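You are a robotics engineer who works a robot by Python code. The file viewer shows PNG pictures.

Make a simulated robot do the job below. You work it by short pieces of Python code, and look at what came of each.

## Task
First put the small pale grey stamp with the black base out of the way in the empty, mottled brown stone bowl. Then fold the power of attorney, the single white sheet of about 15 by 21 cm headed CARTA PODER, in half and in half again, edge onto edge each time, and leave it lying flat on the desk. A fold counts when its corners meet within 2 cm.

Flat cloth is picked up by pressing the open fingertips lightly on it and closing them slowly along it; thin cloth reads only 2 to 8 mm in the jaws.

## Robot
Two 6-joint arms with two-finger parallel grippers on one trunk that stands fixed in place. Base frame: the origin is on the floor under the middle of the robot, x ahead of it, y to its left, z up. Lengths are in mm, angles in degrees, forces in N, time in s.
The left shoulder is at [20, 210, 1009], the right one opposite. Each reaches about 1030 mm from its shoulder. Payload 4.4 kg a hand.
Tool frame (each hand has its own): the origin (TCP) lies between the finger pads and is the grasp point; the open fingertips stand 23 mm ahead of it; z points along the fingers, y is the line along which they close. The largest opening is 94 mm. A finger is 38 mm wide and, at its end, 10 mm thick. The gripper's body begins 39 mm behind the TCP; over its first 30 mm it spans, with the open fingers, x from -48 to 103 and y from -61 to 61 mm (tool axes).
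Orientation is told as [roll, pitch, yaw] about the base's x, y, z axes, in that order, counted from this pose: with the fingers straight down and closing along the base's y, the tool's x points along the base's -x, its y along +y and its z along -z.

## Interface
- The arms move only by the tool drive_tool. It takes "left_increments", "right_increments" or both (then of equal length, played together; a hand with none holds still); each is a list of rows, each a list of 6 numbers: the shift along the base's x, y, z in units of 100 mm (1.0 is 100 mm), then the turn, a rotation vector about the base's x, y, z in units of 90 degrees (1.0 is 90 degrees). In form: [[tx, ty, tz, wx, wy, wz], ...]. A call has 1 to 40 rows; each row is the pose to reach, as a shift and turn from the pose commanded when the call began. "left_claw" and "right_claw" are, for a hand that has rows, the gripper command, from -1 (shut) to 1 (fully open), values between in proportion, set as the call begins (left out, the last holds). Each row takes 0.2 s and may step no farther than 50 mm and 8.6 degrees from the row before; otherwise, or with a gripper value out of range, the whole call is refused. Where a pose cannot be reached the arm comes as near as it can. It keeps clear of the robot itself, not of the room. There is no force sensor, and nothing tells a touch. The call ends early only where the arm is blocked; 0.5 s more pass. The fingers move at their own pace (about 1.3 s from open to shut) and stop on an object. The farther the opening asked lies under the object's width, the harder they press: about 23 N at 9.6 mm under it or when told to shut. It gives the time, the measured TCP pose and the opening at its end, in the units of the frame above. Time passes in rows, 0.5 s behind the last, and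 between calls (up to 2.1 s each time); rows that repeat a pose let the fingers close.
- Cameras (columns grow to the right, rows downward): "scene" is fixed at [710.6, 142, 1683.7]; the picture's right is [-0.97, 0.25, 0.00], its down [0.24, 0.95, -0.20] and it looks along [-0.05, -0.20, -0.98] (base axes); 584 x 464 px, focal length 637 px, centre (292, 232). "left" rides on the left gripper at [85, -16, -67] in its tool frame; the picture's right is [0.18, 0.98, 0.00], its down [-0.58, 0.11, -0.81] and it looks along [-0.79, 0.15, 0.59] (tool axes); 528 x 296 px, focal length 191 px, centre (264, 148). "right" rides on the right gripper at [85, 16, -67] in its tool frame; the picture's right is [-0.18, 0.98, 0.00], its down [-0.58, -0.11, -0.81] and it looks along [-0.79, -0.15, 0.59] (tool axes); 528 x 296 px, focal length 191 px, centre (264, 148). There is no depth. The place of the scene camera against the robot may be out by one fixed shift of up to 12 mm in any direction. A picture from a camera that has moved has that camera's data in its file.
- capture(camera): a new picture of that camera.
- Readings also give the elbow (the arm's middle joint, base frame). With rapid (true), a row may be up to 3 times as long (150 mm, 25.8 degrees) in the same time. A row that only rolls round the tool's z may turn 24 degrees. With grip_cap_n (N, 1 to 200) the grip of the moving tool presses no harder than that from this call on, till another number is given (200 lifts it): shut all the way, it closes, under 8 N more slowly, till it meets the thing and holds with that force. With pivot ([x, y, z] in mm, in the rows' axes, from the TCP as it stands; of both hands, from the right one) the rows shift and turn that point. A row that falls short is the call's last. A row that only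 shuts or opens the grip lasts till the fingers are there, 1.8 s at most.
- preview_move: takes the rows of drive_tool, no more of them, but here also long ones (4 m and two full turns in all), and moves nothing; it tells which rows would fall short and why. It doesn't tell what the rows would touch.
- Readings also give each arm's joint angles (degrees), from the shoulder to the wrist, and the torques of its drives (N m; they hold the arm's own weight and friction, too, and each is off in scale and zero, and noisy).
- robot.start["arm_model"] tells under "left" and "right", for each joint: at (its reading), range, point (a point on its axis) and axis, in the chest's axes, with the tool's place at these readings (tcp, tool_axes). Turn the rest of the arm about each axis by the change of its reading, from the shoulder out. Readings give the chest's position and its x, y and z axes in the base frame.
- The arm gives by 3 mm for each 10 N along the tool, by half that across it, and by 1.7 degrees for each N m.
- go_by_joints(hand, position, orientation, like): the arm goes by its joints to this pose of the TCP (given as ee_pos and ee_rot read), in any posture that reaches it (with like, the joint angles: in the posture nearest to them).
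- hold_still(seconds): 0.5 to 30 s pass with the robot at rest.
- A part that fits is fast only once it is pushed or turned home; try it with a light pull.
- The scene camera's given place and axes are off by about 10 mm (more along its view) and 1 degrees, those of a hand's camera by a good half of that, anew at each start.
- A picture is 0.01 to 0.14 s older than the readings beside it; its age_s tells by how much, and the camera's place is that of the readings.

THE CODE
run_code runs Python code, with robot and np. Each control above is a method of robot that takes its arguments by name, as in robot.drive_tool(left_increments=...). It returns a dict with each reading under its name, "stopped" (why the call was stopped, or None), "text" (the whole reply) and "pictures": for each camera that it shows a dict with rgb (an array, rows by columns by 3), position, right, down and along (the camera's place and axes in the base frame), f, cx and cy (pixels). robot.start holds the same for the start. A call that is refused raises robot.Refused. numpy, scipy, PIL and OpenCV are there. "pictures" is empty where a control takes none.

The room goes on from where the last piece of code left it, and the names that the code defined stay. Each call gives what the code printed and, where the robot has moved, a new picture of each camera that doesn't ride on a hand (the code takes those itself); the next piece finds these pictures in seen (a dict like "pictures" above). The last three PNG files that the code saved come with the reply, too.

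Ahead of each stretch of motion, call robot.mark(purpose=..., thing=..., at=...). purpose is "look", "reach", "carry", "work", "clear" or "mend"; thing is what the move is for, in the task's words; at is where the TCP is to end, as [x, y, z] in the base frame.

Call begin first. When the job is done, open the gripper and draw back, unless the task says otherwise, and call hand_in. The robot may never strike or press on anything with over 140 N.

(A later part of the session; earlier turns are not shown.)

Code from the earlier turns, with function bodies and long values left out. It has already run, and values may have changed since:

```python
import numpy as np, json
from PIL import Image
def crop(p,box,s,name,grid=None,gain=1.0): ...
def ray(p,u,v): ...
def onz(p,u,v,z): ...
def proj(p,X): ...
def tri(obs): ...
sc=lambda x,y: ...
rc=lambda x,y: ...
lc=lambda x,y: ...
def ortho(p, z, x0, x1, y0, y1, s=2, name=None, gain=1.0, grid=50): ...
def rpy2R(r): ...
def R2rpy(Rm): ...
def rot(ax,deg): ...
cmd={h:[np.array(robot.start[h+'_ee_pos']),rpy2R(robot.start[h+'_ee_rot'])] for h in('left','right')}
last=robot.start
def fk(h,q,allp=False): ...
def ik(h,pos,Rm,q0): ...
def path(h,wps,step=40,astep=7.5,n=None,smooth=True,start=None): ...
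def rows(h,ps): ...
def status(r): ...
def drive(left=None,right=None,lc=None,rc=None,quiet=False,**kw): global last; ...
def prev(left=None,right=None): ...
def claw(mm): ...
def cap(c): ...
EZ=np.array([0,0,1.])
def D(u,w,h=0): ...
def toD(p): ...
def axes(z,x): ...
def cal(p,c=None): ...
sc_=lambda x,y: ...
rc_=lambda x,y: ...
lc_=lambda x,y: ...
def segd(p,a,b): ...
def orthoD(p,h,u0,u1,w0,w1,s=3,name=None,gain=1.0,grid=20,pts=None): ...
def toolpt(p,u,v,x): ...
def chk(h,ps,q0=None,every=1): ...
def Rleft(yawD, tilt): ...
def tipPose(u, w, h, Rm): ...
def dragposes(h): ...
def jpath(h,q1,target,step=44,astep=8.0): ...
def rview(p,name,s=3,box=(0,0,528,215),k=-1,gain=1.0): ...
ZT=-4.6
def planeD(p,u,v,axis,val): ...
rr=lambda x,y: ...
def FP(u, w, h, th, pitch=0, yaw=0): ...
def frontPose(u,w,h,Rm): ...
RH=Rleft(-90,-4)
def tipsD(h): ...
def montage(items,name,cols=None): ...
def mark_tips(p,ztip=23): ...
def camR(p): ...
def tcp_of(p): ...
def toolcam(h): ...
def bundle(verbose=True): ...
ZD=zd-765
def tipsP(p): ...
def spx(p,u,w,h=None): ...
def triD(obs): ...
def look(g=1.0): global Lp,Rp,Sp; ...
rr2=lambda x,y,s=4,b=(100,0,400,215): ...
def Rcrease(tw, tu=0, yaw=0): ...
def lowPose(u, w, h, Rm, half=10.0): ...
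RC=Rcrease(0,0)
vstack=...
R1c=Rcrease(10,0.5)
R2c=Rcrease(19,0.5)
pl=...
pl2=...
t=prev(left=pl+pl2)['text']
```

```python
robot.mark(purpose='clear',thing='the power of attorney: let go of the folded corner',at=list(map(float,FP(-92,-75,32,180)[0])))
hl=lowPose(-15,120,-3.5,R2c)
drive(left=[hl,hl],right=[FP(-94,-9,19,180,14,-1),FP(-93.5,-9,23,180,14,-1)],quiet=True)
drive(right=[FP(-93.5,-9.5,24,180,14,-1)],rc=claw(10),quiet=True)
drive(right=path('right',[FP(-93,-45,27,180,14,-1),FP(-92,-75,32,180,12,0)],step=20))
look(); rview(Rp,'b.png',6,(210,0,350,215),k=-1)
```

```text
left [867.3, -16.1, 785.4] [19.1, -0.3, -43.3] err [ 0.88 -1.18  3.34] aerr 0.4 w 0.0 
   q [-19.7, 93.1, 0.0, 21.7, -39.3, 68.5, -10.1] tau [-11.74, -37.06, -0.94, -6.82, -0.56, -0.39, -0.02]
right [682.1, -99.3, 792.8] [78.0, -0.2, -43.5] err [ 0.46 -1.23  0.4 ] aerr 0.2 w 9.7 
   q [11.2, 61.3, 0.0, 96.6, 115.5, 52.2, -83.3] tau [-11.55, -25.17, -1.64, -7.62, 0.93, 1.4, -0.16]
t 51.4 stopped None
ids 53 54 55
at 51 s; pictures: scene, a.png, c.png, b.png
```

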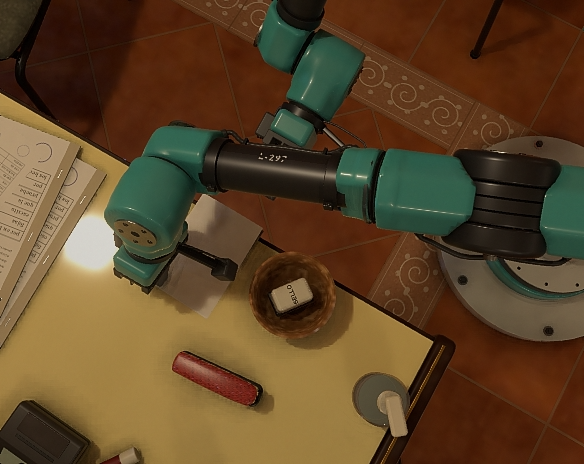

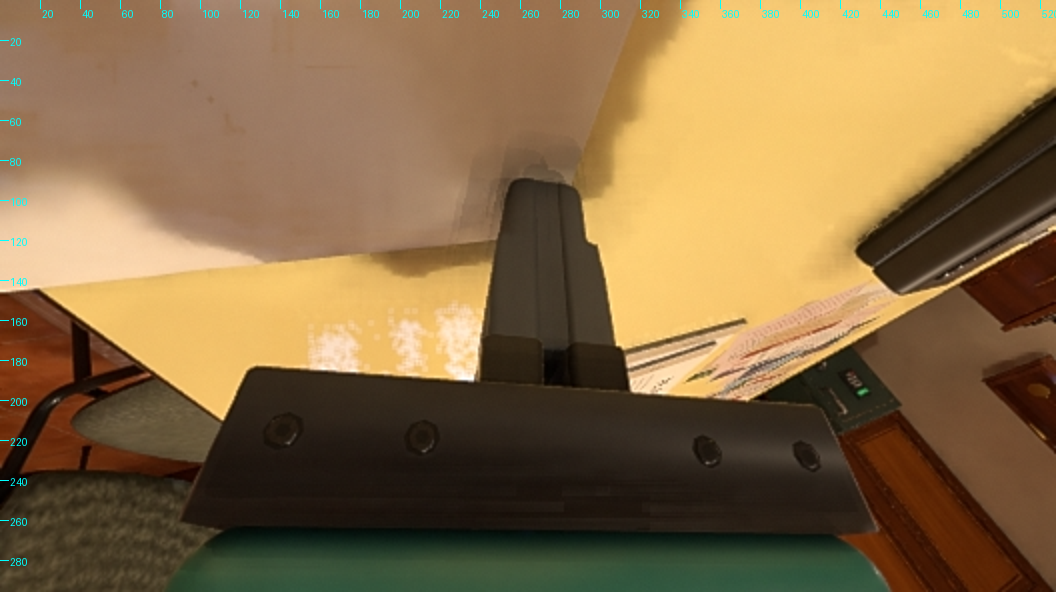

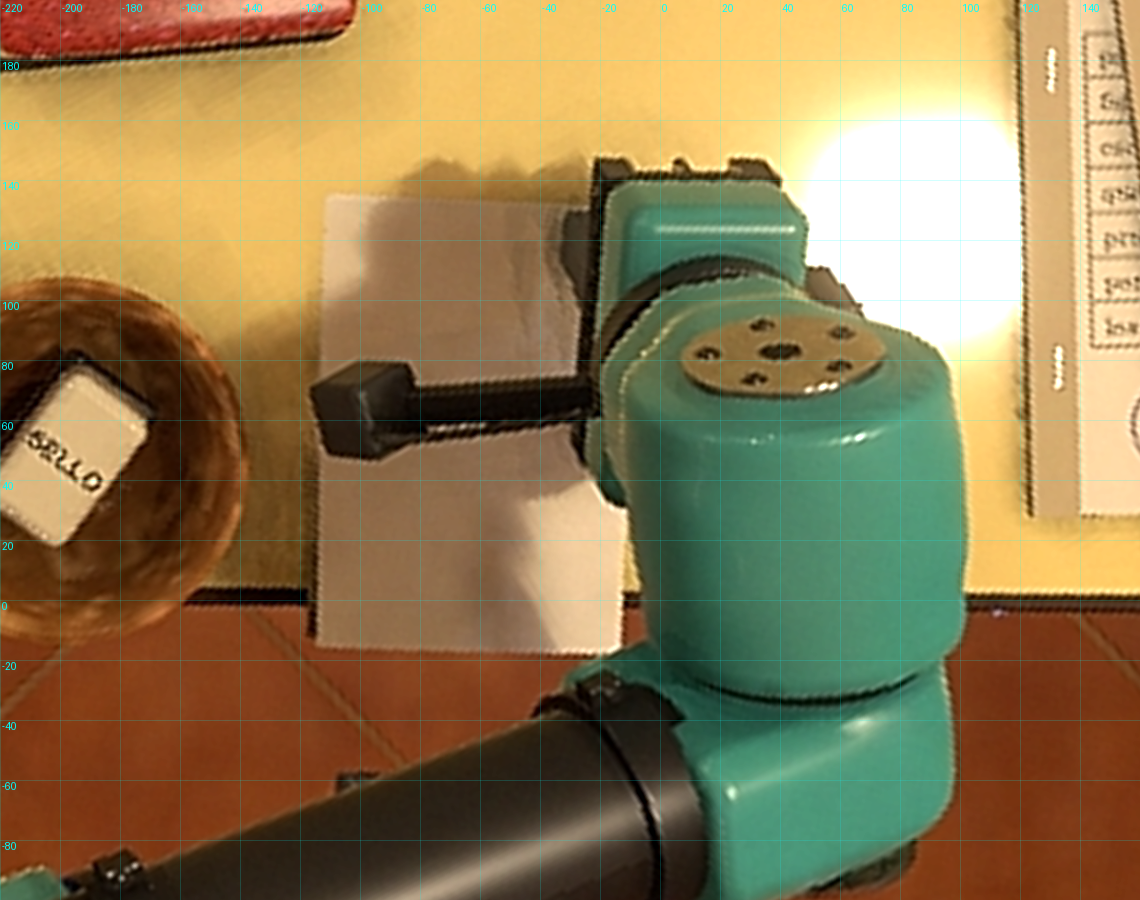

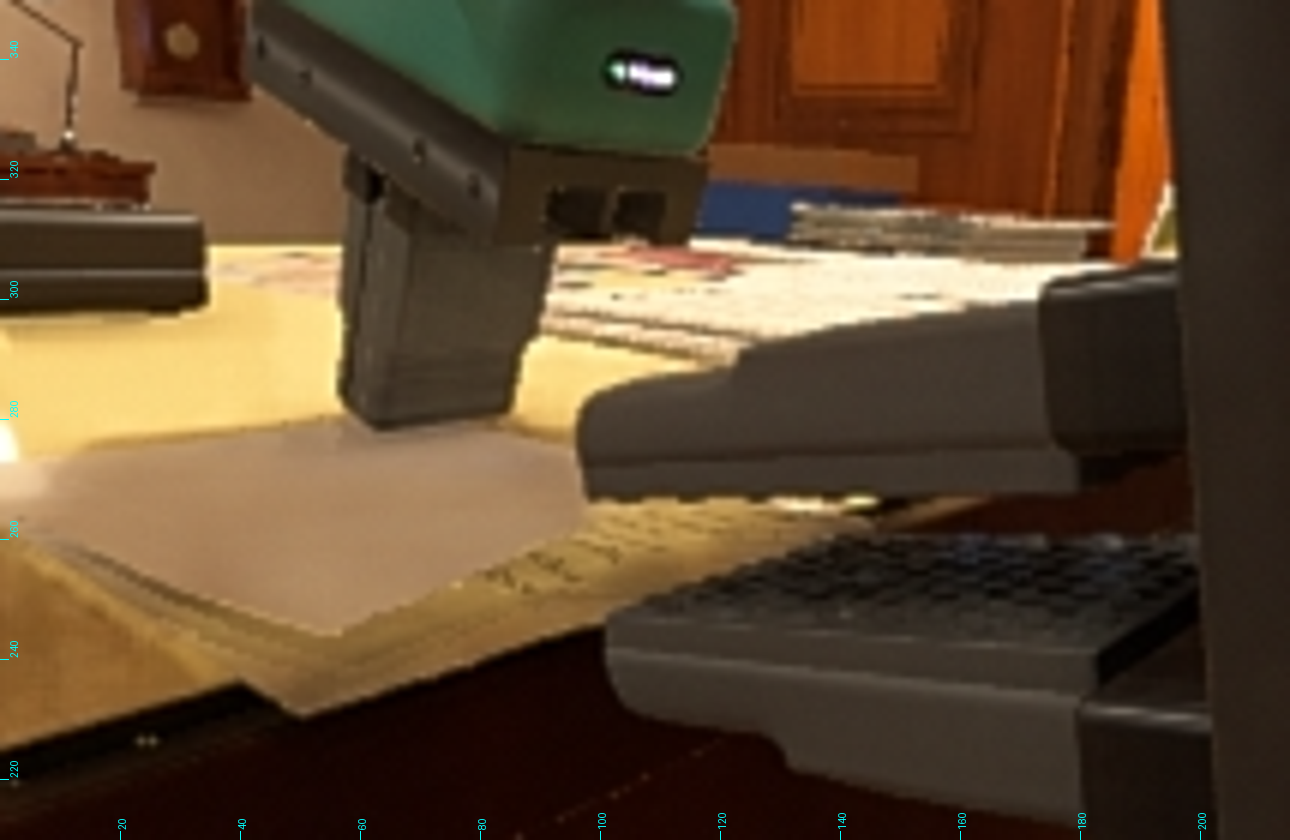

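```python
C1=np.array([-62.,59]); P1=np.array([-14.5,120])
keys2=[(10,-62,29,15),(30,-58,20,9),(50,-52,17,4),(72,-44,16,1),(91.7,-38,16,0)]
def rot2(a): a=np.radians(a); return np.array([[np.cos(a),-np.sin(a)],[np.sin(a),np.cos(a)]])
dp2=[]
for th,cu,cw,tw in keys2:
    c=np.array([cu,cw])+rot2(th)@(P1-C1); dp2.append(lowPose(c[0],c[1],-3.5,Rcrease(tw,0.3,th)))
rb=[FP(-75,-108,36,140,8),FP(-40,-114,32,90,4),FP(-5,-108,22,45,1),FP(16,-88,8,0,0)]
pr=path('right',rb[:2],astep=8.3); pl=path('left',dp2[:3],n=len(pr))
chk('left',pl,every=2)
t=prev(left=pl,right=pr)['text']; print(len(pl),len(pr),t)
if 'every row' in t:
    robot.mark(purpose='work',thing='the power of attorney: turn the folded sheet to overhang the desk edge',at=list(map(float,dp2[-1][0])))
    drive(left=pl,right=pr,rc=claw(44)); look()
```

```text
0 [-17. 108.  17.] [-20.  91.   0.  27. -39.  66.  -7.] e 0.0
2 [-24.  92.  17.] [-20.  89.   0.  32. -37.  67.   1.] e 0.0
4 [-33.  90.  17.] [-20.  88.   0.  32. -34.  69.   8.] e 0.0
6 [-42.  93.  16.] [-19.  87.   0.  32. -31.  70.  15.] e 0.0
8 [-52.  93.  16.] [-19.  85.   0.  36. -28.  69.  23.] e 0.0
10 [-61.  92.  16.] [-18.  83.   0.  41. -26.  67.  32.] e 0.0
12 [-67.  91.  16.] [-18.  81.   0.  43. -25.  65.  37.] e 0.0
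13 13 every row is in reach
left [813.7, 4.9, 784.6] [3.9, -0.5, 6.3] err [-0.63 -0.6   3.96] aerr 0.3 w 0.0 
   q [-17.8, 81.0, 0.0, 43.7, -25.3, 65.3, 36.8] tau [-11.8, -33.4, -1.65, -5.1, -0.22, 0.16, -0.18]
right [692.4, -164.2, 793.6] [0.9, 85.9, -132.7] err [-0.11 -2.04  1.2 ] aerr 0.2 w 44.2 
   q [17.2, 62.2, 0.0, 92.0, 108.7, 61.0, 11.2] tau [-11.51, -25.77, -1.52, -7.11, 1.01, 1.29, -0.03]
t 54.4 stopped None
ids 56 57 58
at 54 s; pictures: scene, a.png, b.png, c.png
```

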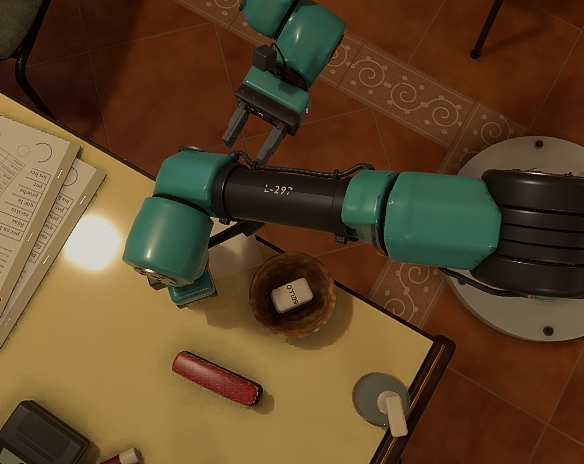

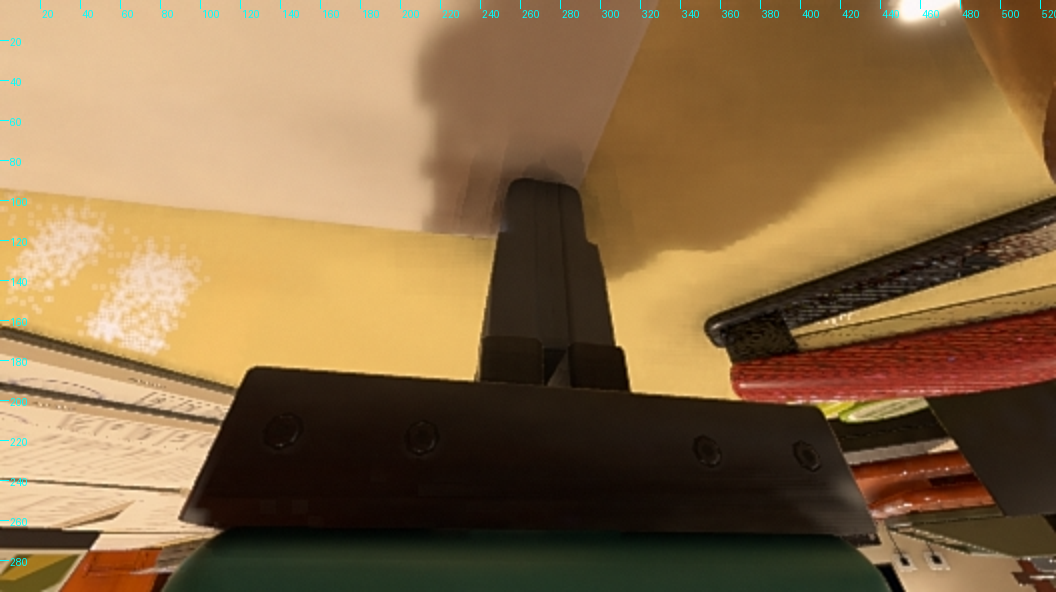

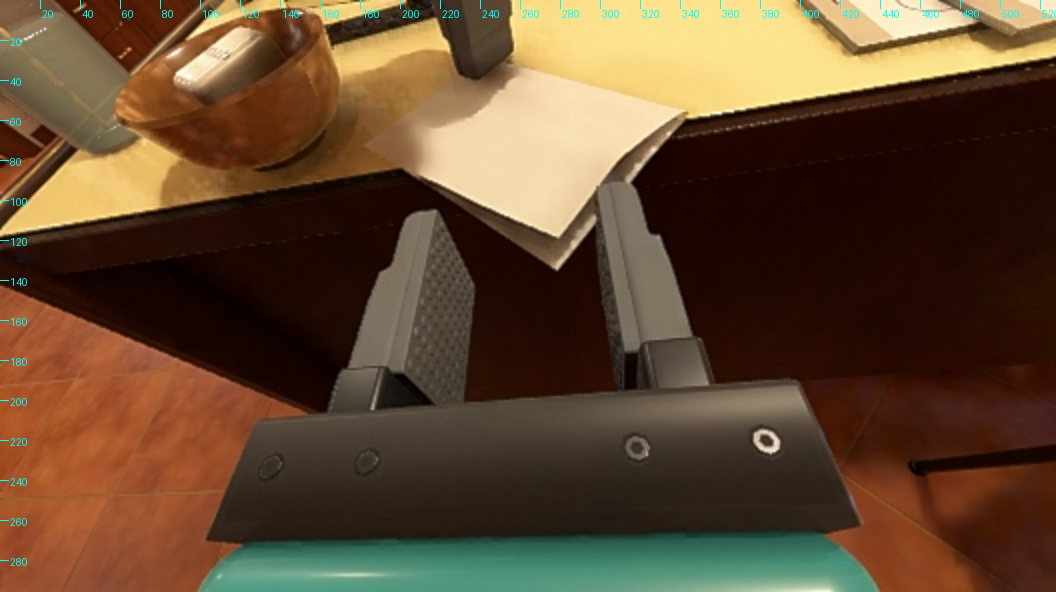

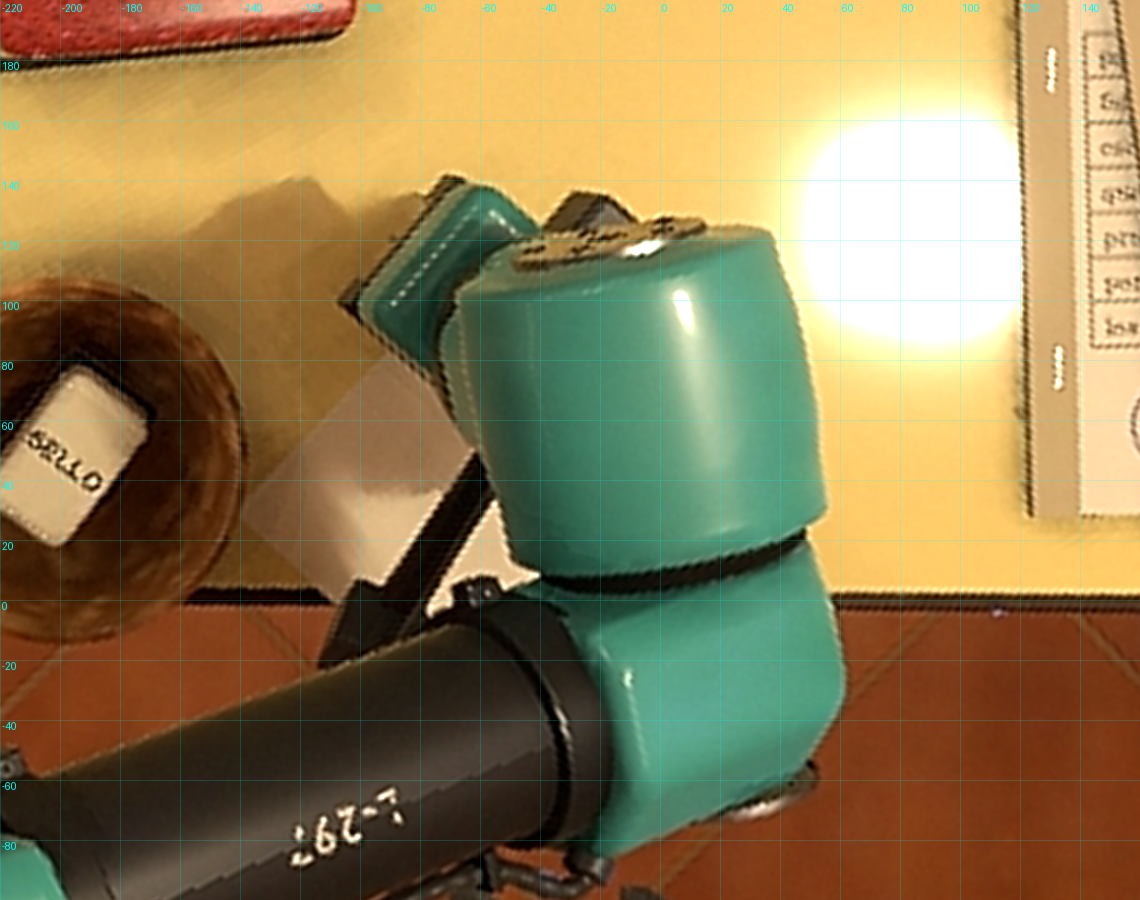

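```python
print(planeD(Rp,183,73.5,2,ZD+2),planeD(Rp,343.5,56,2,ZD+1),planeD(Rp,279,134.5,2,ZD-2))
for c in[(-112,135),(-12,-17),(-116,-13)]: print(np.array([-52,17])+rot2(50)@(np.array(c)-C1))
pr=path('right',[FP(-5,-112,24,45,1),FP(14,-100,22,0,0)],astep=8.3); pl=path('left',dp2[3:],n=len(pr)-2)
t=prev(left=pl+[pl[-1]]*2,right=pr)['text']; print(len(pl),len(pr),t)
if 'every row' in t:
    drive(left=pl,right=pr); look(); rview(Rp,'b.png',6,(220,0,380,200),k=1,gain=1.0)
```

```text
[-137.74   23.2    -3.37] [37.25  4.46 -4.37] [-31.83 -78.77  -7.37]
[-142.36   27.55]
[38.36  6.45]
[-31.56 -70.65]
11 13 every row is in reach
left [770.6, 5.7, 784.4] [-0.4, -0.6, 48.3] err [ 1.04 -1.04  4.4 ] aerr 0.5 w 0.0 
   q [-18.0, 72.3, 0.0, 63.7, -24.8, 52.6, 82.8] tau [-12.2, -30.39, -0.45, -3.82, 0.19, -0.25, -0.08]
right [740.9, -189.1, 782.3] [-89.8, 0.2, 136.7] err [-0.42  0.07 -0.1 ] aerr 0.3 w 44.2 
   q [18.4, 66.5, 0.0, 80.1, 104.6, 63.2, 109.1] tau [-11.6, -27.35, -1.68, -9.41, 1.12, 1.3, -0.08]
t 57.3 stopped None
ids 59 60 61
at 58 s; pictures: scene, a.png, c.png, b.png
```

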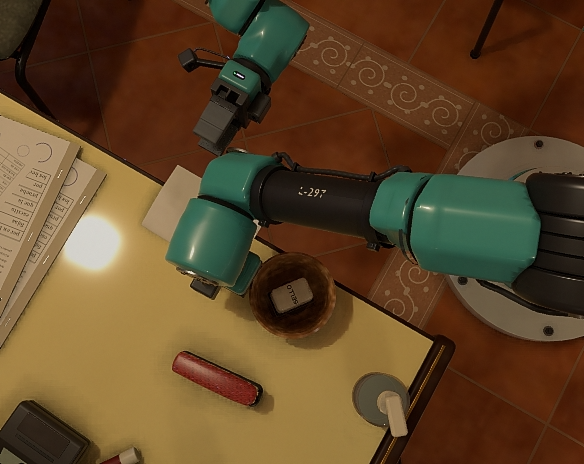

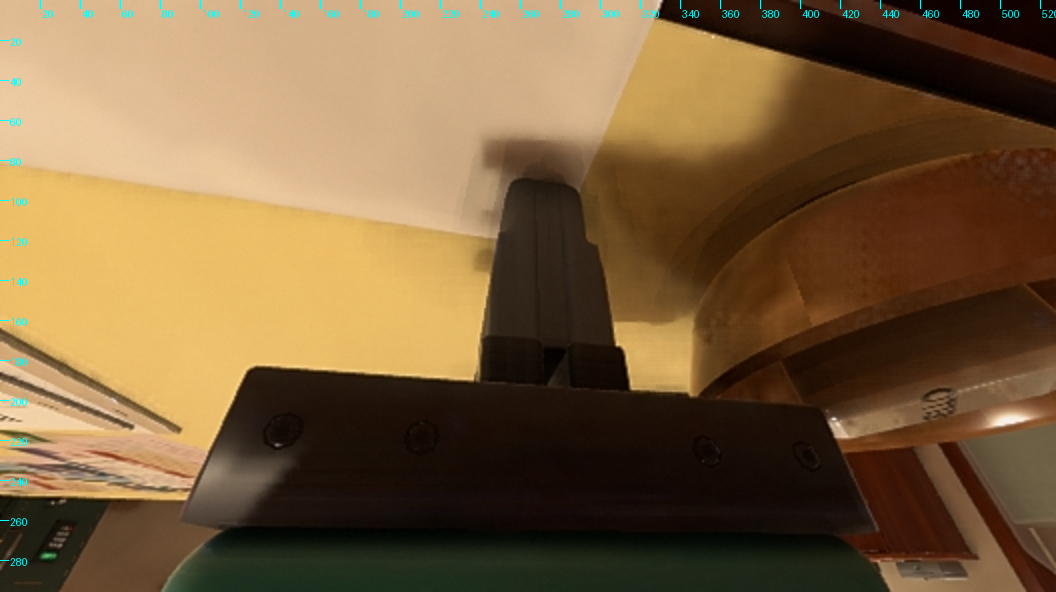

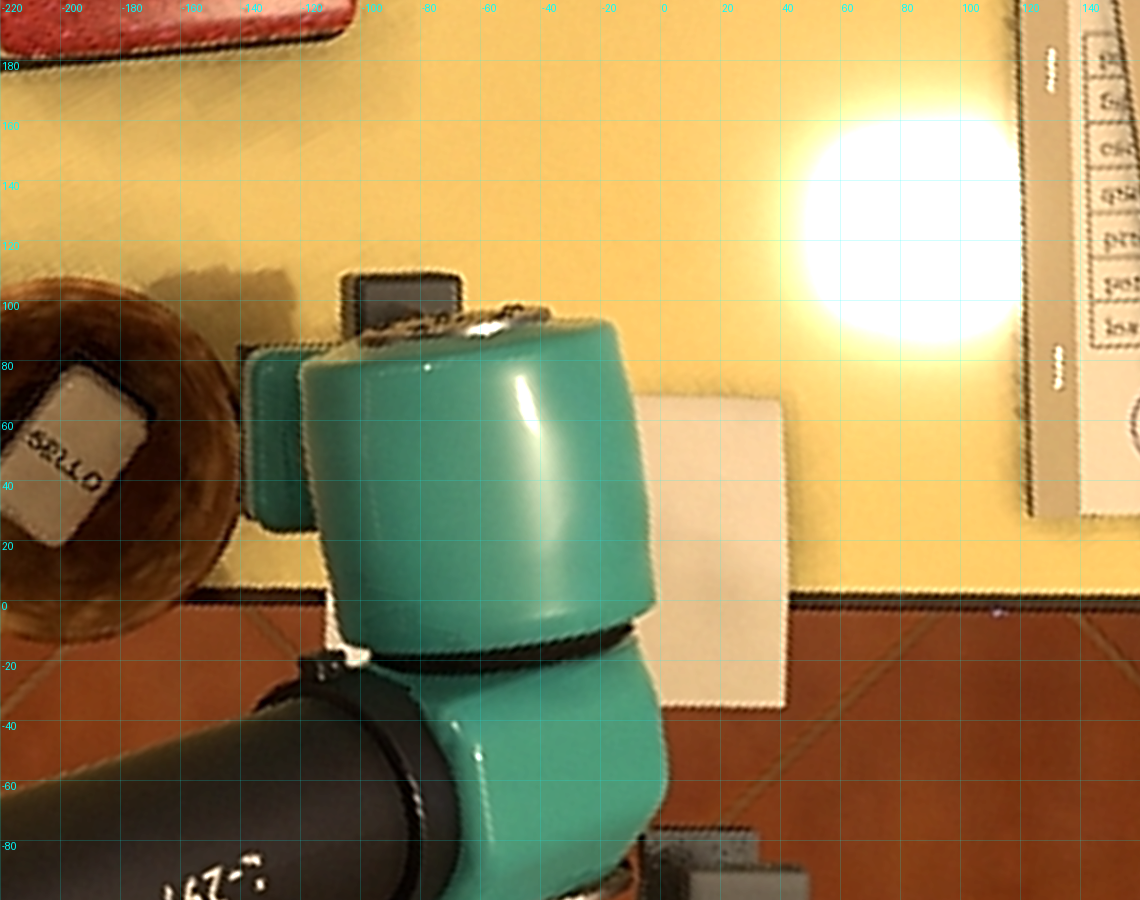

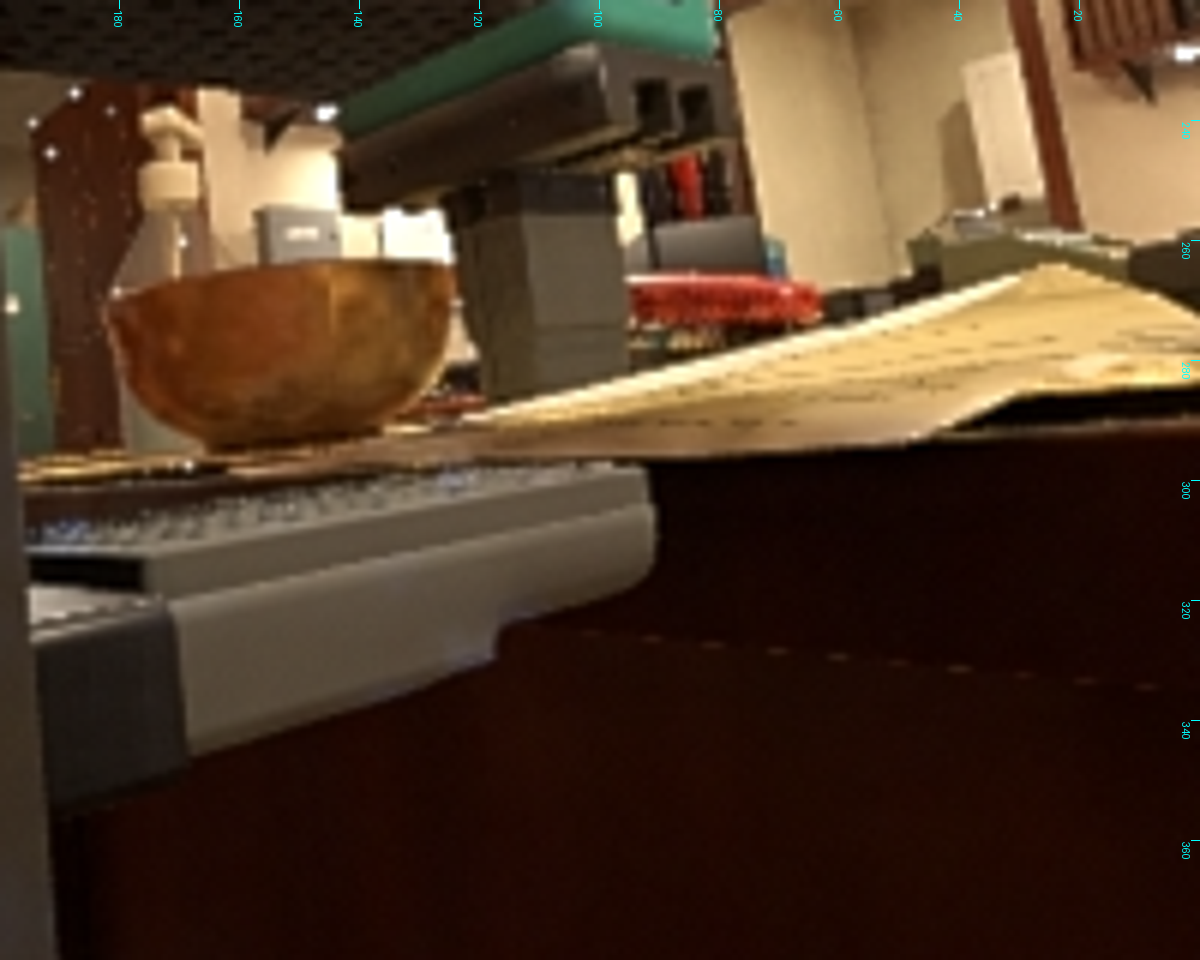

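```python
rr=lambda x,y:(220+y/6,(1200-x)/6)
top,e=triD([(Rp,*rr(1045,265)),(Sp,*spx(Sp,41.5,-35.5))]); print('top corner',top,e)
print('bottom corner',planeD(Rp,*rr(925,441),0,38)-[0,0,ZD],planeD(Rp,*rr(925,441),1,-37)-[0,0,ZD])
print('-u edge',planeD(Lp,329/2,10/2,2,ZD+2),planeD(Lp,293/2,180/2,2,ZD+1),'crease',planeD(Lp,0,82,2,ZD+2),planeD(Lp,247,119.5,2,ZD+1))
robot.mark(purpose='reach',thing='the power of attorney: both layers of the overhanging corner',at=list(map(float,FP(31,-31,1,0)[0])))
pr=path('right',[FP(27,-72,8,0),FP(30.5,-40,6,0),FP(30.5,-31.5,4,0)],step=20)
t=prev(right=pr)['text']; print(len(pr),t)
if 'every row' in t and top[2]<24:
    drive(right=pr); look(); rview(Rp,'b.png',5,(160,0,380,200),k=1,gain=1.2); print(toD(last['right_ee_pos'])-[0,0,ZT])
```

```text
top corner [ 43.96 -31.23  13.46] [6.7 6.7]
bottom corner [ 38.   -36.99  -2.25] [ 38.01 -37.    -2.25]
-u edge [-48.88  13.12  -3.37] [-31.05  57.09  -4.37] crease [41.34 67.1  -3.37] [-87.66  67.96  -4.37]
6 every row is in reach
left [770.5, 5.7, 784.4] [-0.3, -0.5, 48.2] err [ 0.94 -1.04  4.4 ] aerr 0.4 w 0.0 
   q [-18.0, 72.3, 0.0, 63.7, -24.8, 52.6, 82.8] tau [-12.36, -30.96, -1.05, -4.02, 0.1, -0.23, -0.11]
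right [800.2, -150.3, 766.5] [-89.8, 0.3, 136.7] err [-0.24  0.54  2.1 ] aerr 0.4 w 44.2 
   q [14.3, 72.9, 0.0, 67.2, 104.9, 59.2, 115.4] tau [-12.73, -28.14, -1.47, -11.38, 1.46, 1.22, -0.17]
t 59.1 stopped None
ids 62 63 64
[ 29.95 -31.27   6.1 ]
at 59 s; pictures: scene, a.png, c.png, b.png
```

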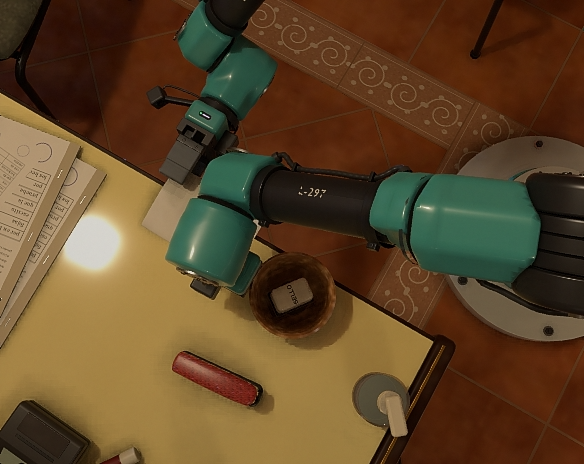

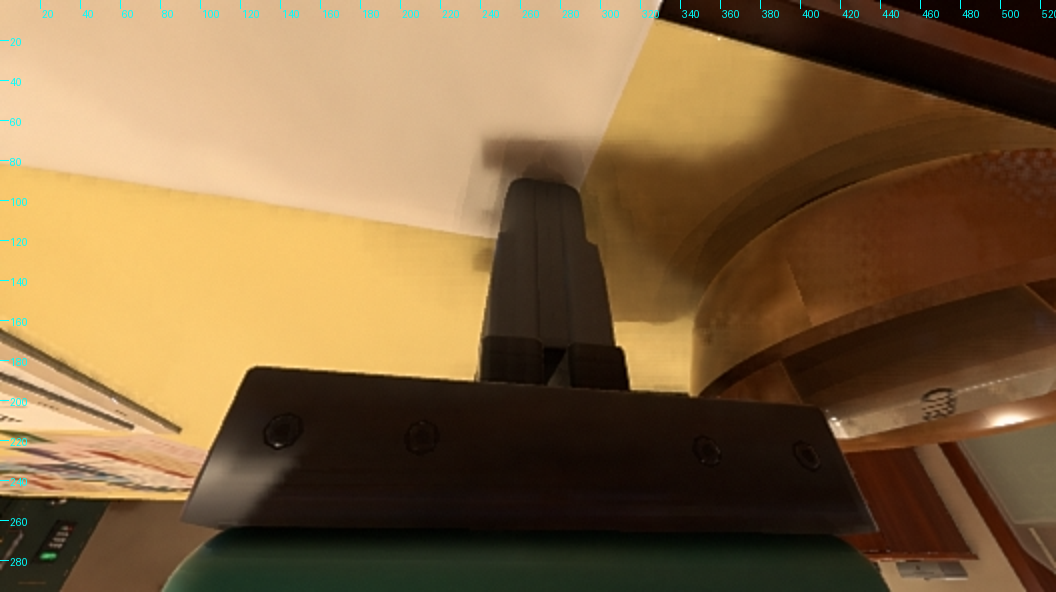

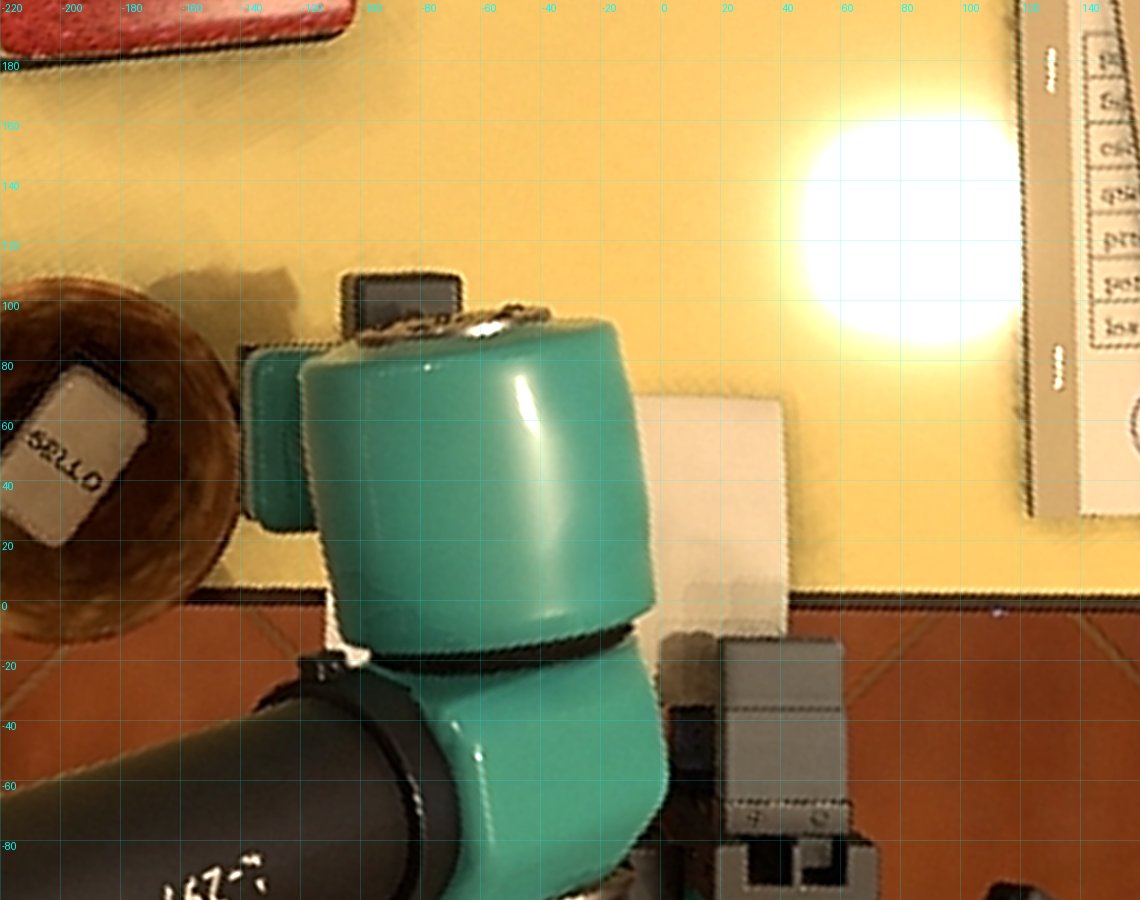

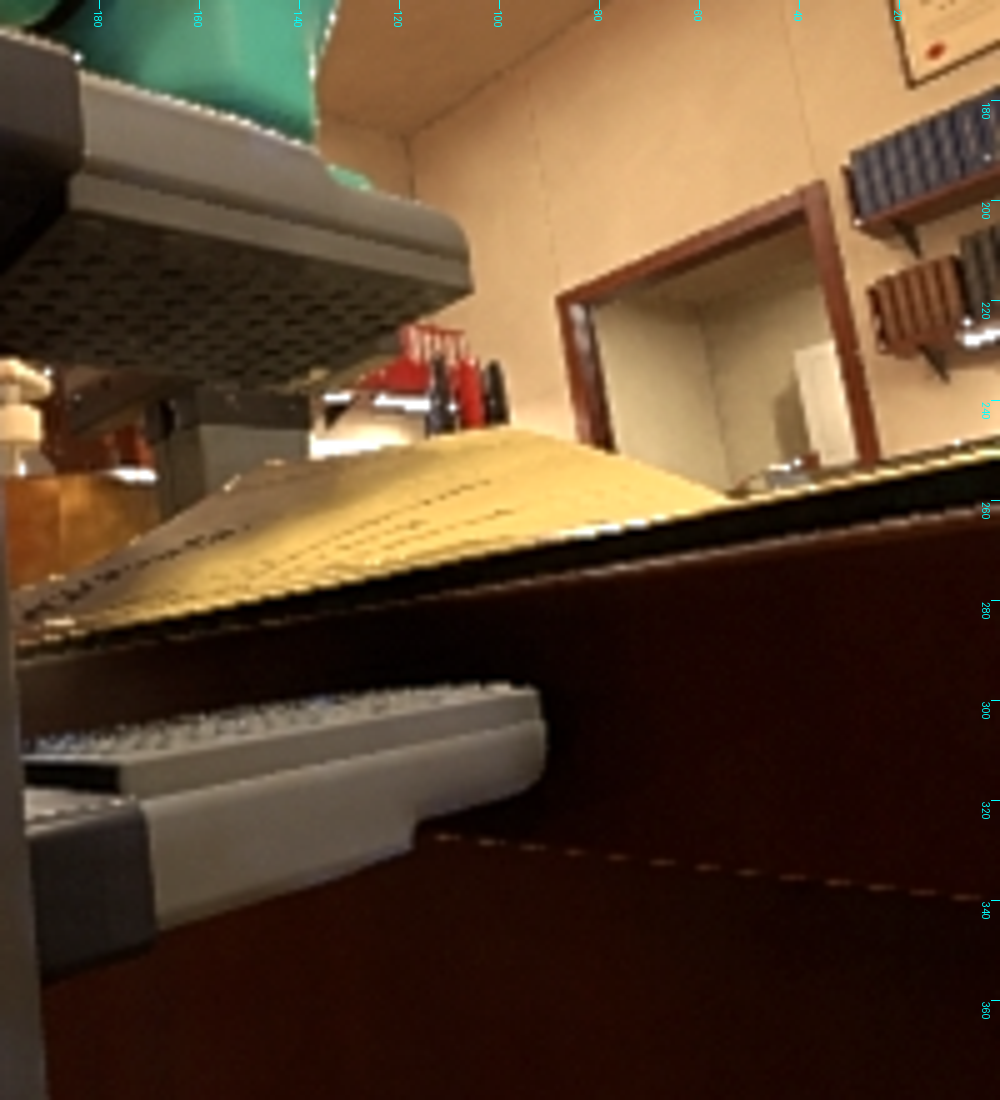

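```python
print('-u edge',planeD(Lp,329,5,2,ZD+3),planeD(Lp,293,90,2,ZD+1))
drive(right=[FP(30.5,-31,2,0),FP(30.5,-31,0.3,0)]+[FP(30.5,-31,0.3,0)]*2,rc=-1,quiet=True); print('grip',last['right_grip_width'],toD(last['right_ee_pos'])-[0,0,ZT])
if last['right_grip_width']>6: drive(right=[tuple(cmd['right'])],rc=-1,quiet=True); print('grip',last['right_grip_width'])
robot.mark(purpose='work',thing='the power of attorney: second fold',at=list(map(float,FP(-91,-9,16,180)[0])))
p0,R0=cmd['left']
pl=path('left',[(p0+np.array([0,0,17.]),rot(EZ,-6)@R0),lowPose(-106,68,20,Rcrease(0,-2,45)),frontPose(-92,72,9,RH)],astep=8.3)
pr=path('right',[FP(29.5,-31,11,11),FP(27,-29,26,25),FP(38,-9,28,27)],n=len(pl))
t=prev(left=pl,right=pr)['text']; print(len(pl),len(pr),t)
if 'every row' in t and 0.5<last['right_grip_width']<6:
    drive(left=pl,right=pr,lc=claw(14)); look(); print(tipsD('left'))
    rview(Rp,'b.png',5,(160,0,380,200),k=1,gain=1.0)
```

```text
-u edge [-108.5    -0.21   -2.37] [-108.8    39.98   -4.37]
grip 1.6 [ 30.67 -31.01  -0.1 ]
14 14 every row is in reach
left [769.5, 21.2, 791.5] [0.0, 4.0, -43.2] err [-0.74  0.7  -2.17] aerr 0.3 w 14.0 
   q [-17.5, 72.6, 0.0, 61.4, -24.6, 58.6, -10.0] tau [-13.93, -40.68, -1.11, -7.41, -0.86, -0.21, 0.04]
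right [822.3, -140.8, 787.5] [-90.2, 26.9, 136.5] err [ 0.93 -1.11 -0.9 ] aerr 0.2 w 1.6 
   q [12.5, 72.6, 0.0, 64.1, 104.5, 57.5, 92.3] tau [-12.55, -28.71, -1.92, -11.53, 1.46, 1.08, -0.22]
t 63.2 stopped None
ids 65 66 67
(array([-93.02,  72.09,   6.83]), array([-130.93,   71.89,    9.48]))
at 63 s; pictures: scene, a.png, c.png, b.png
```

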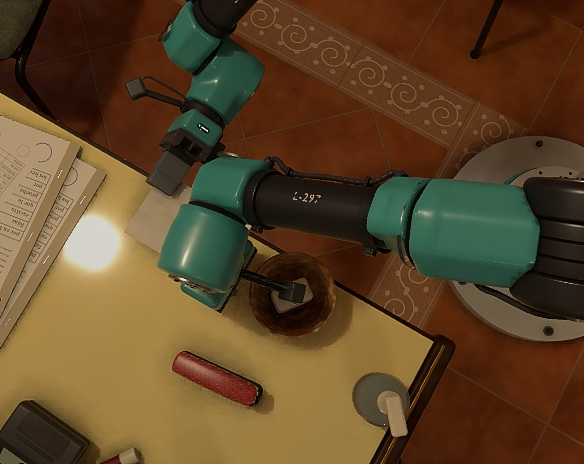

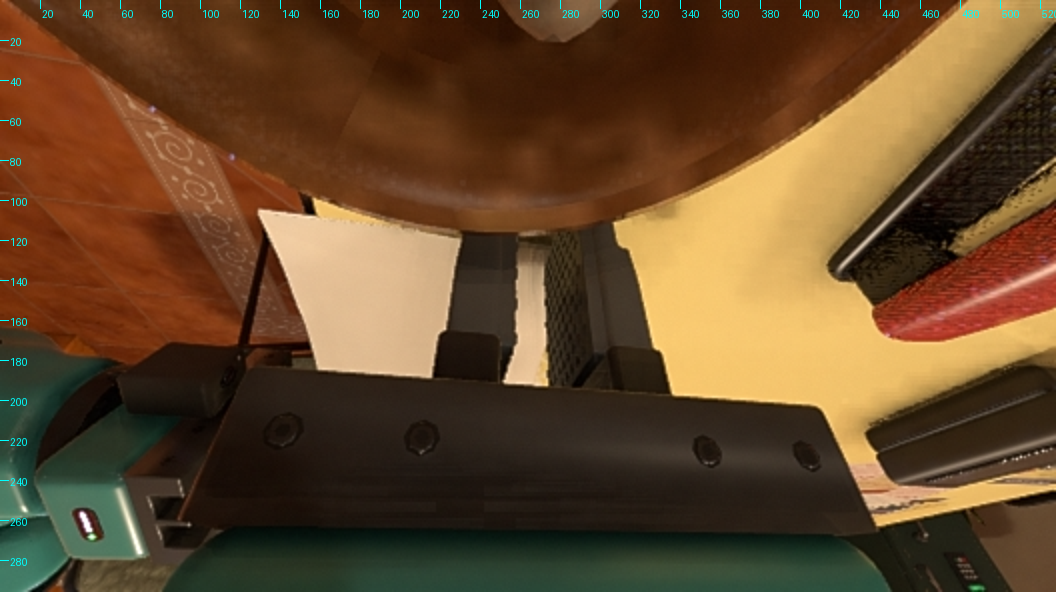

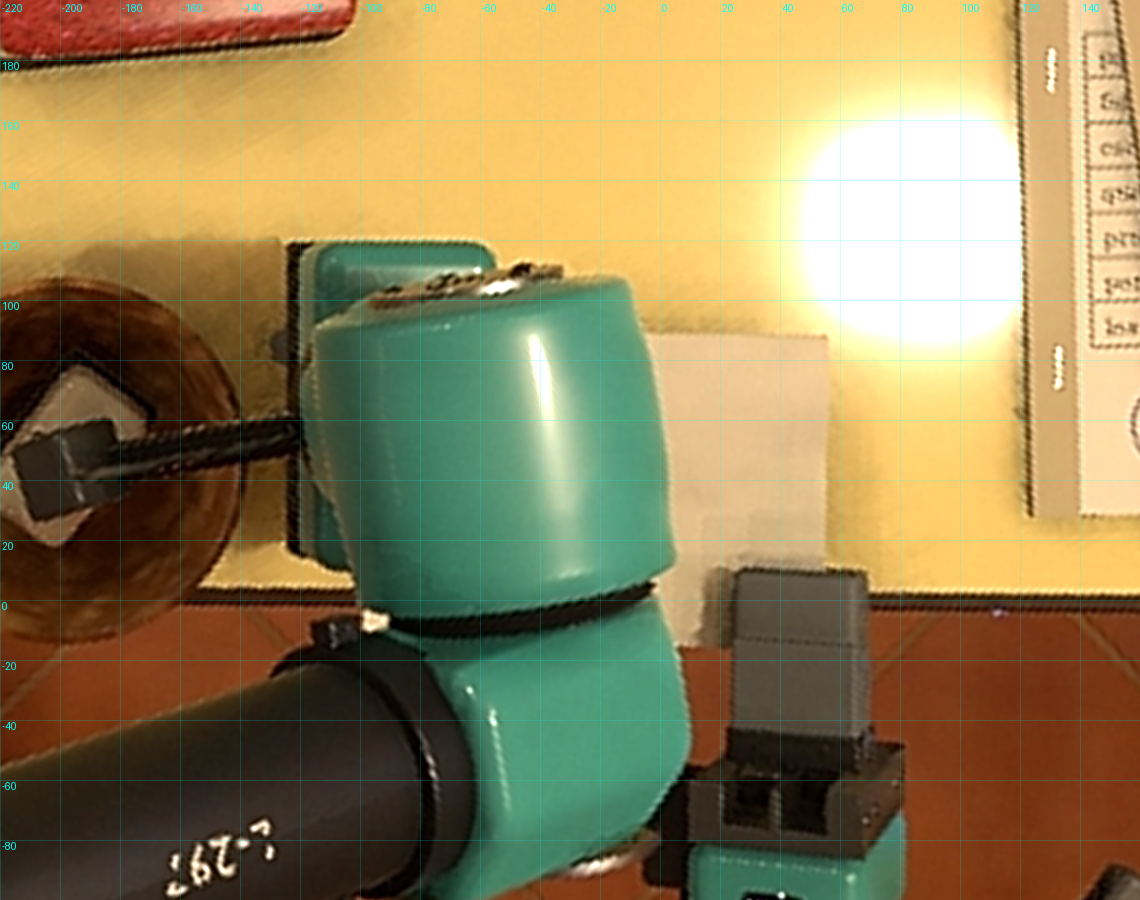

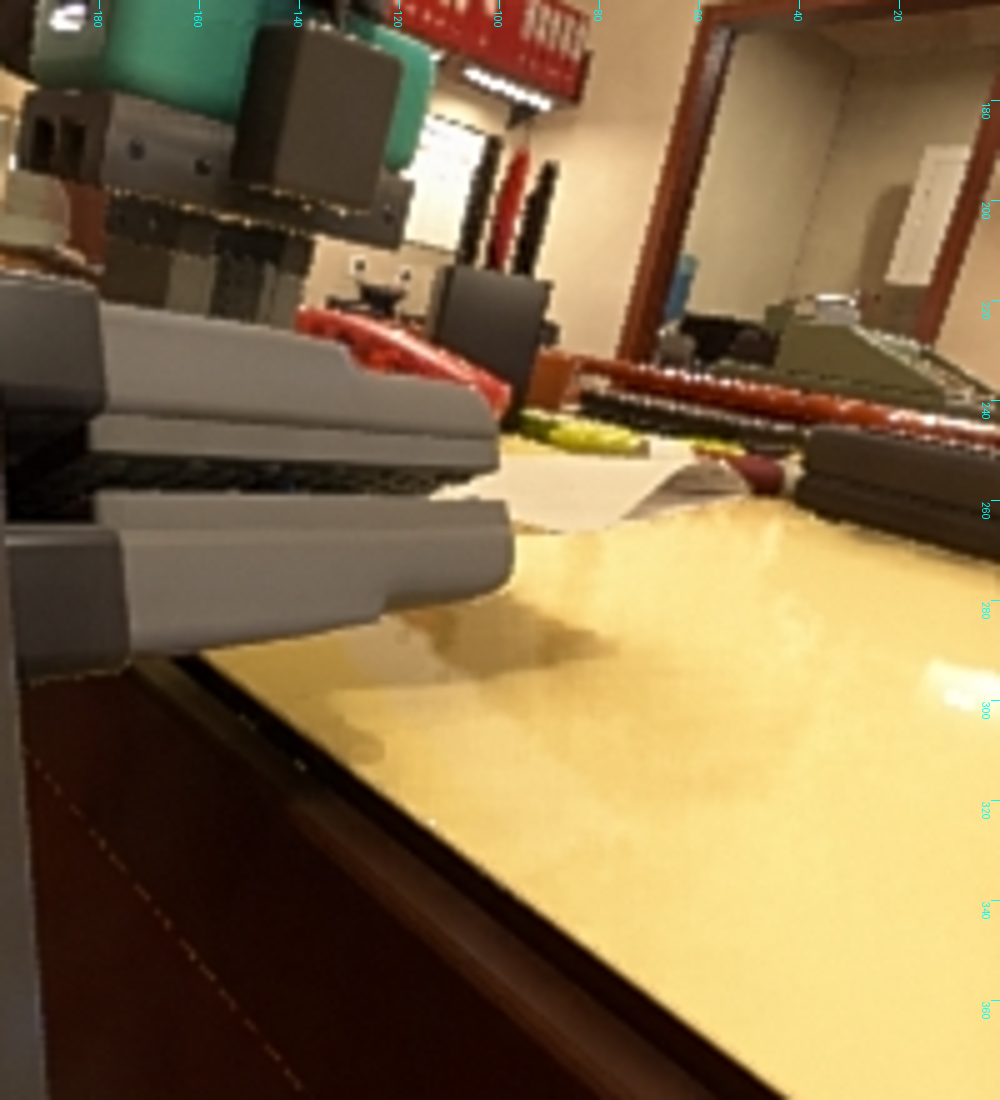

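```python
crop(Lp,(110,90,310,200),6,'a.png',10,1.4)
for h in(0,4,8): print(h,'corner',planeD(Lp,129.3,105,2,ZD+h),'mid',planeD(Lp,228,118.3,2,ZD+h),'between',planeD(Lp,266,124.5,2,ZD+h),planeD(Lp,266,119,2,ZD+h))
print(tipsP(Lp),toD(tcp_of(Rp)[0])-[0,0,ZT])
print('crease end',triD([(Rp,160+495/5,(1000-755)/5),(Sp,*spx(Sp,55.5,87.5))]))
```

```text
0 corner [-97.61 -15.79  -5.37] mid [-96.89  47.03  -5.37] between [-95.55  74.27  -5.37] [-100.71   73.26   -5.37]
4 corner [-101.18  -13.06   -1.37] mid [-100.5    47.28   -1.37] between [-99.21  73.45  -1.37] [-104.17   72.48   -1.37]
8 corner [-104.76  -10.34    2.63] mid [-104.11   47.53    2.63] between [-102.87   72.63    2.63] [-107.62   71.7     2.63]
(array([-93.49,  70.94,   8.32]), array([-131.4 ,   70.91,   10.93])) [ 39.   -11.7   26.17]
crease end (array([45.46, 88.94, 32.87]), array([0.6, 0.6]))
at 63 s; pictures: a.png
```

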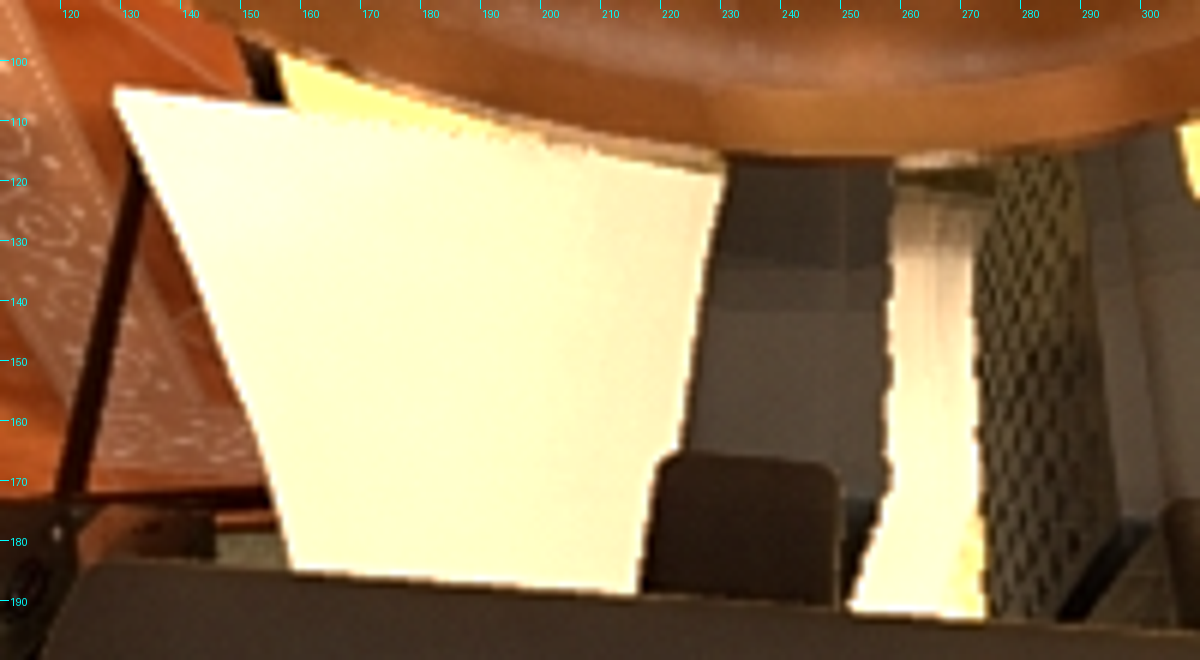

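```python
drive(left=path('left',[frontPose(-92.3,72,2,RH),frontPose(-92.3,72,-4,RH)],n=3),quiet=True)
print(tipsD('left'))
pr=path('right',[FP(16,-9,59,60),FP(-10,-9,73,90,1),FP(-33,-9,70,120,3)],astep=8)
t=prev(right=pr)['text']; print(len(pr),t)
if 'every row' in t:
    drive(right=pr); look()
```

```text
(array([-92.75,  72.41,   0.42]), array([-130.67,   72.21,    2.87]))
14 every row is in reach
left [769.9, 21.3, 784.9] [0.1, 3.5, -43.1] err [-0.12  0.6   4.23] aerr 0.6 w 14.0 
   q [-17.3, 73.2, 0.0, 61.0, -24.6, 57.9, -10.1] tau [-10.8, -32.7, -1.04, -5.19, -0.55, -0.62, -0.02]
right [770.9, -91.2, 831.6] [84.2, 59.6, -48.6] err [ 1.03 -0.39  1.2 ] aerr 0.3 w 1.6 
   q [8.5, 64.7, 0.0, 80.5, 112.1, 54.9, -10.8] tau [-11.62, -27.07, -1.27, -10.02, 1.2, 1.26, -0.03]
t 67.1 stopped None
ids 68 69 70
at 67 s; pictures: scene, a.png, b.png, c.png
```

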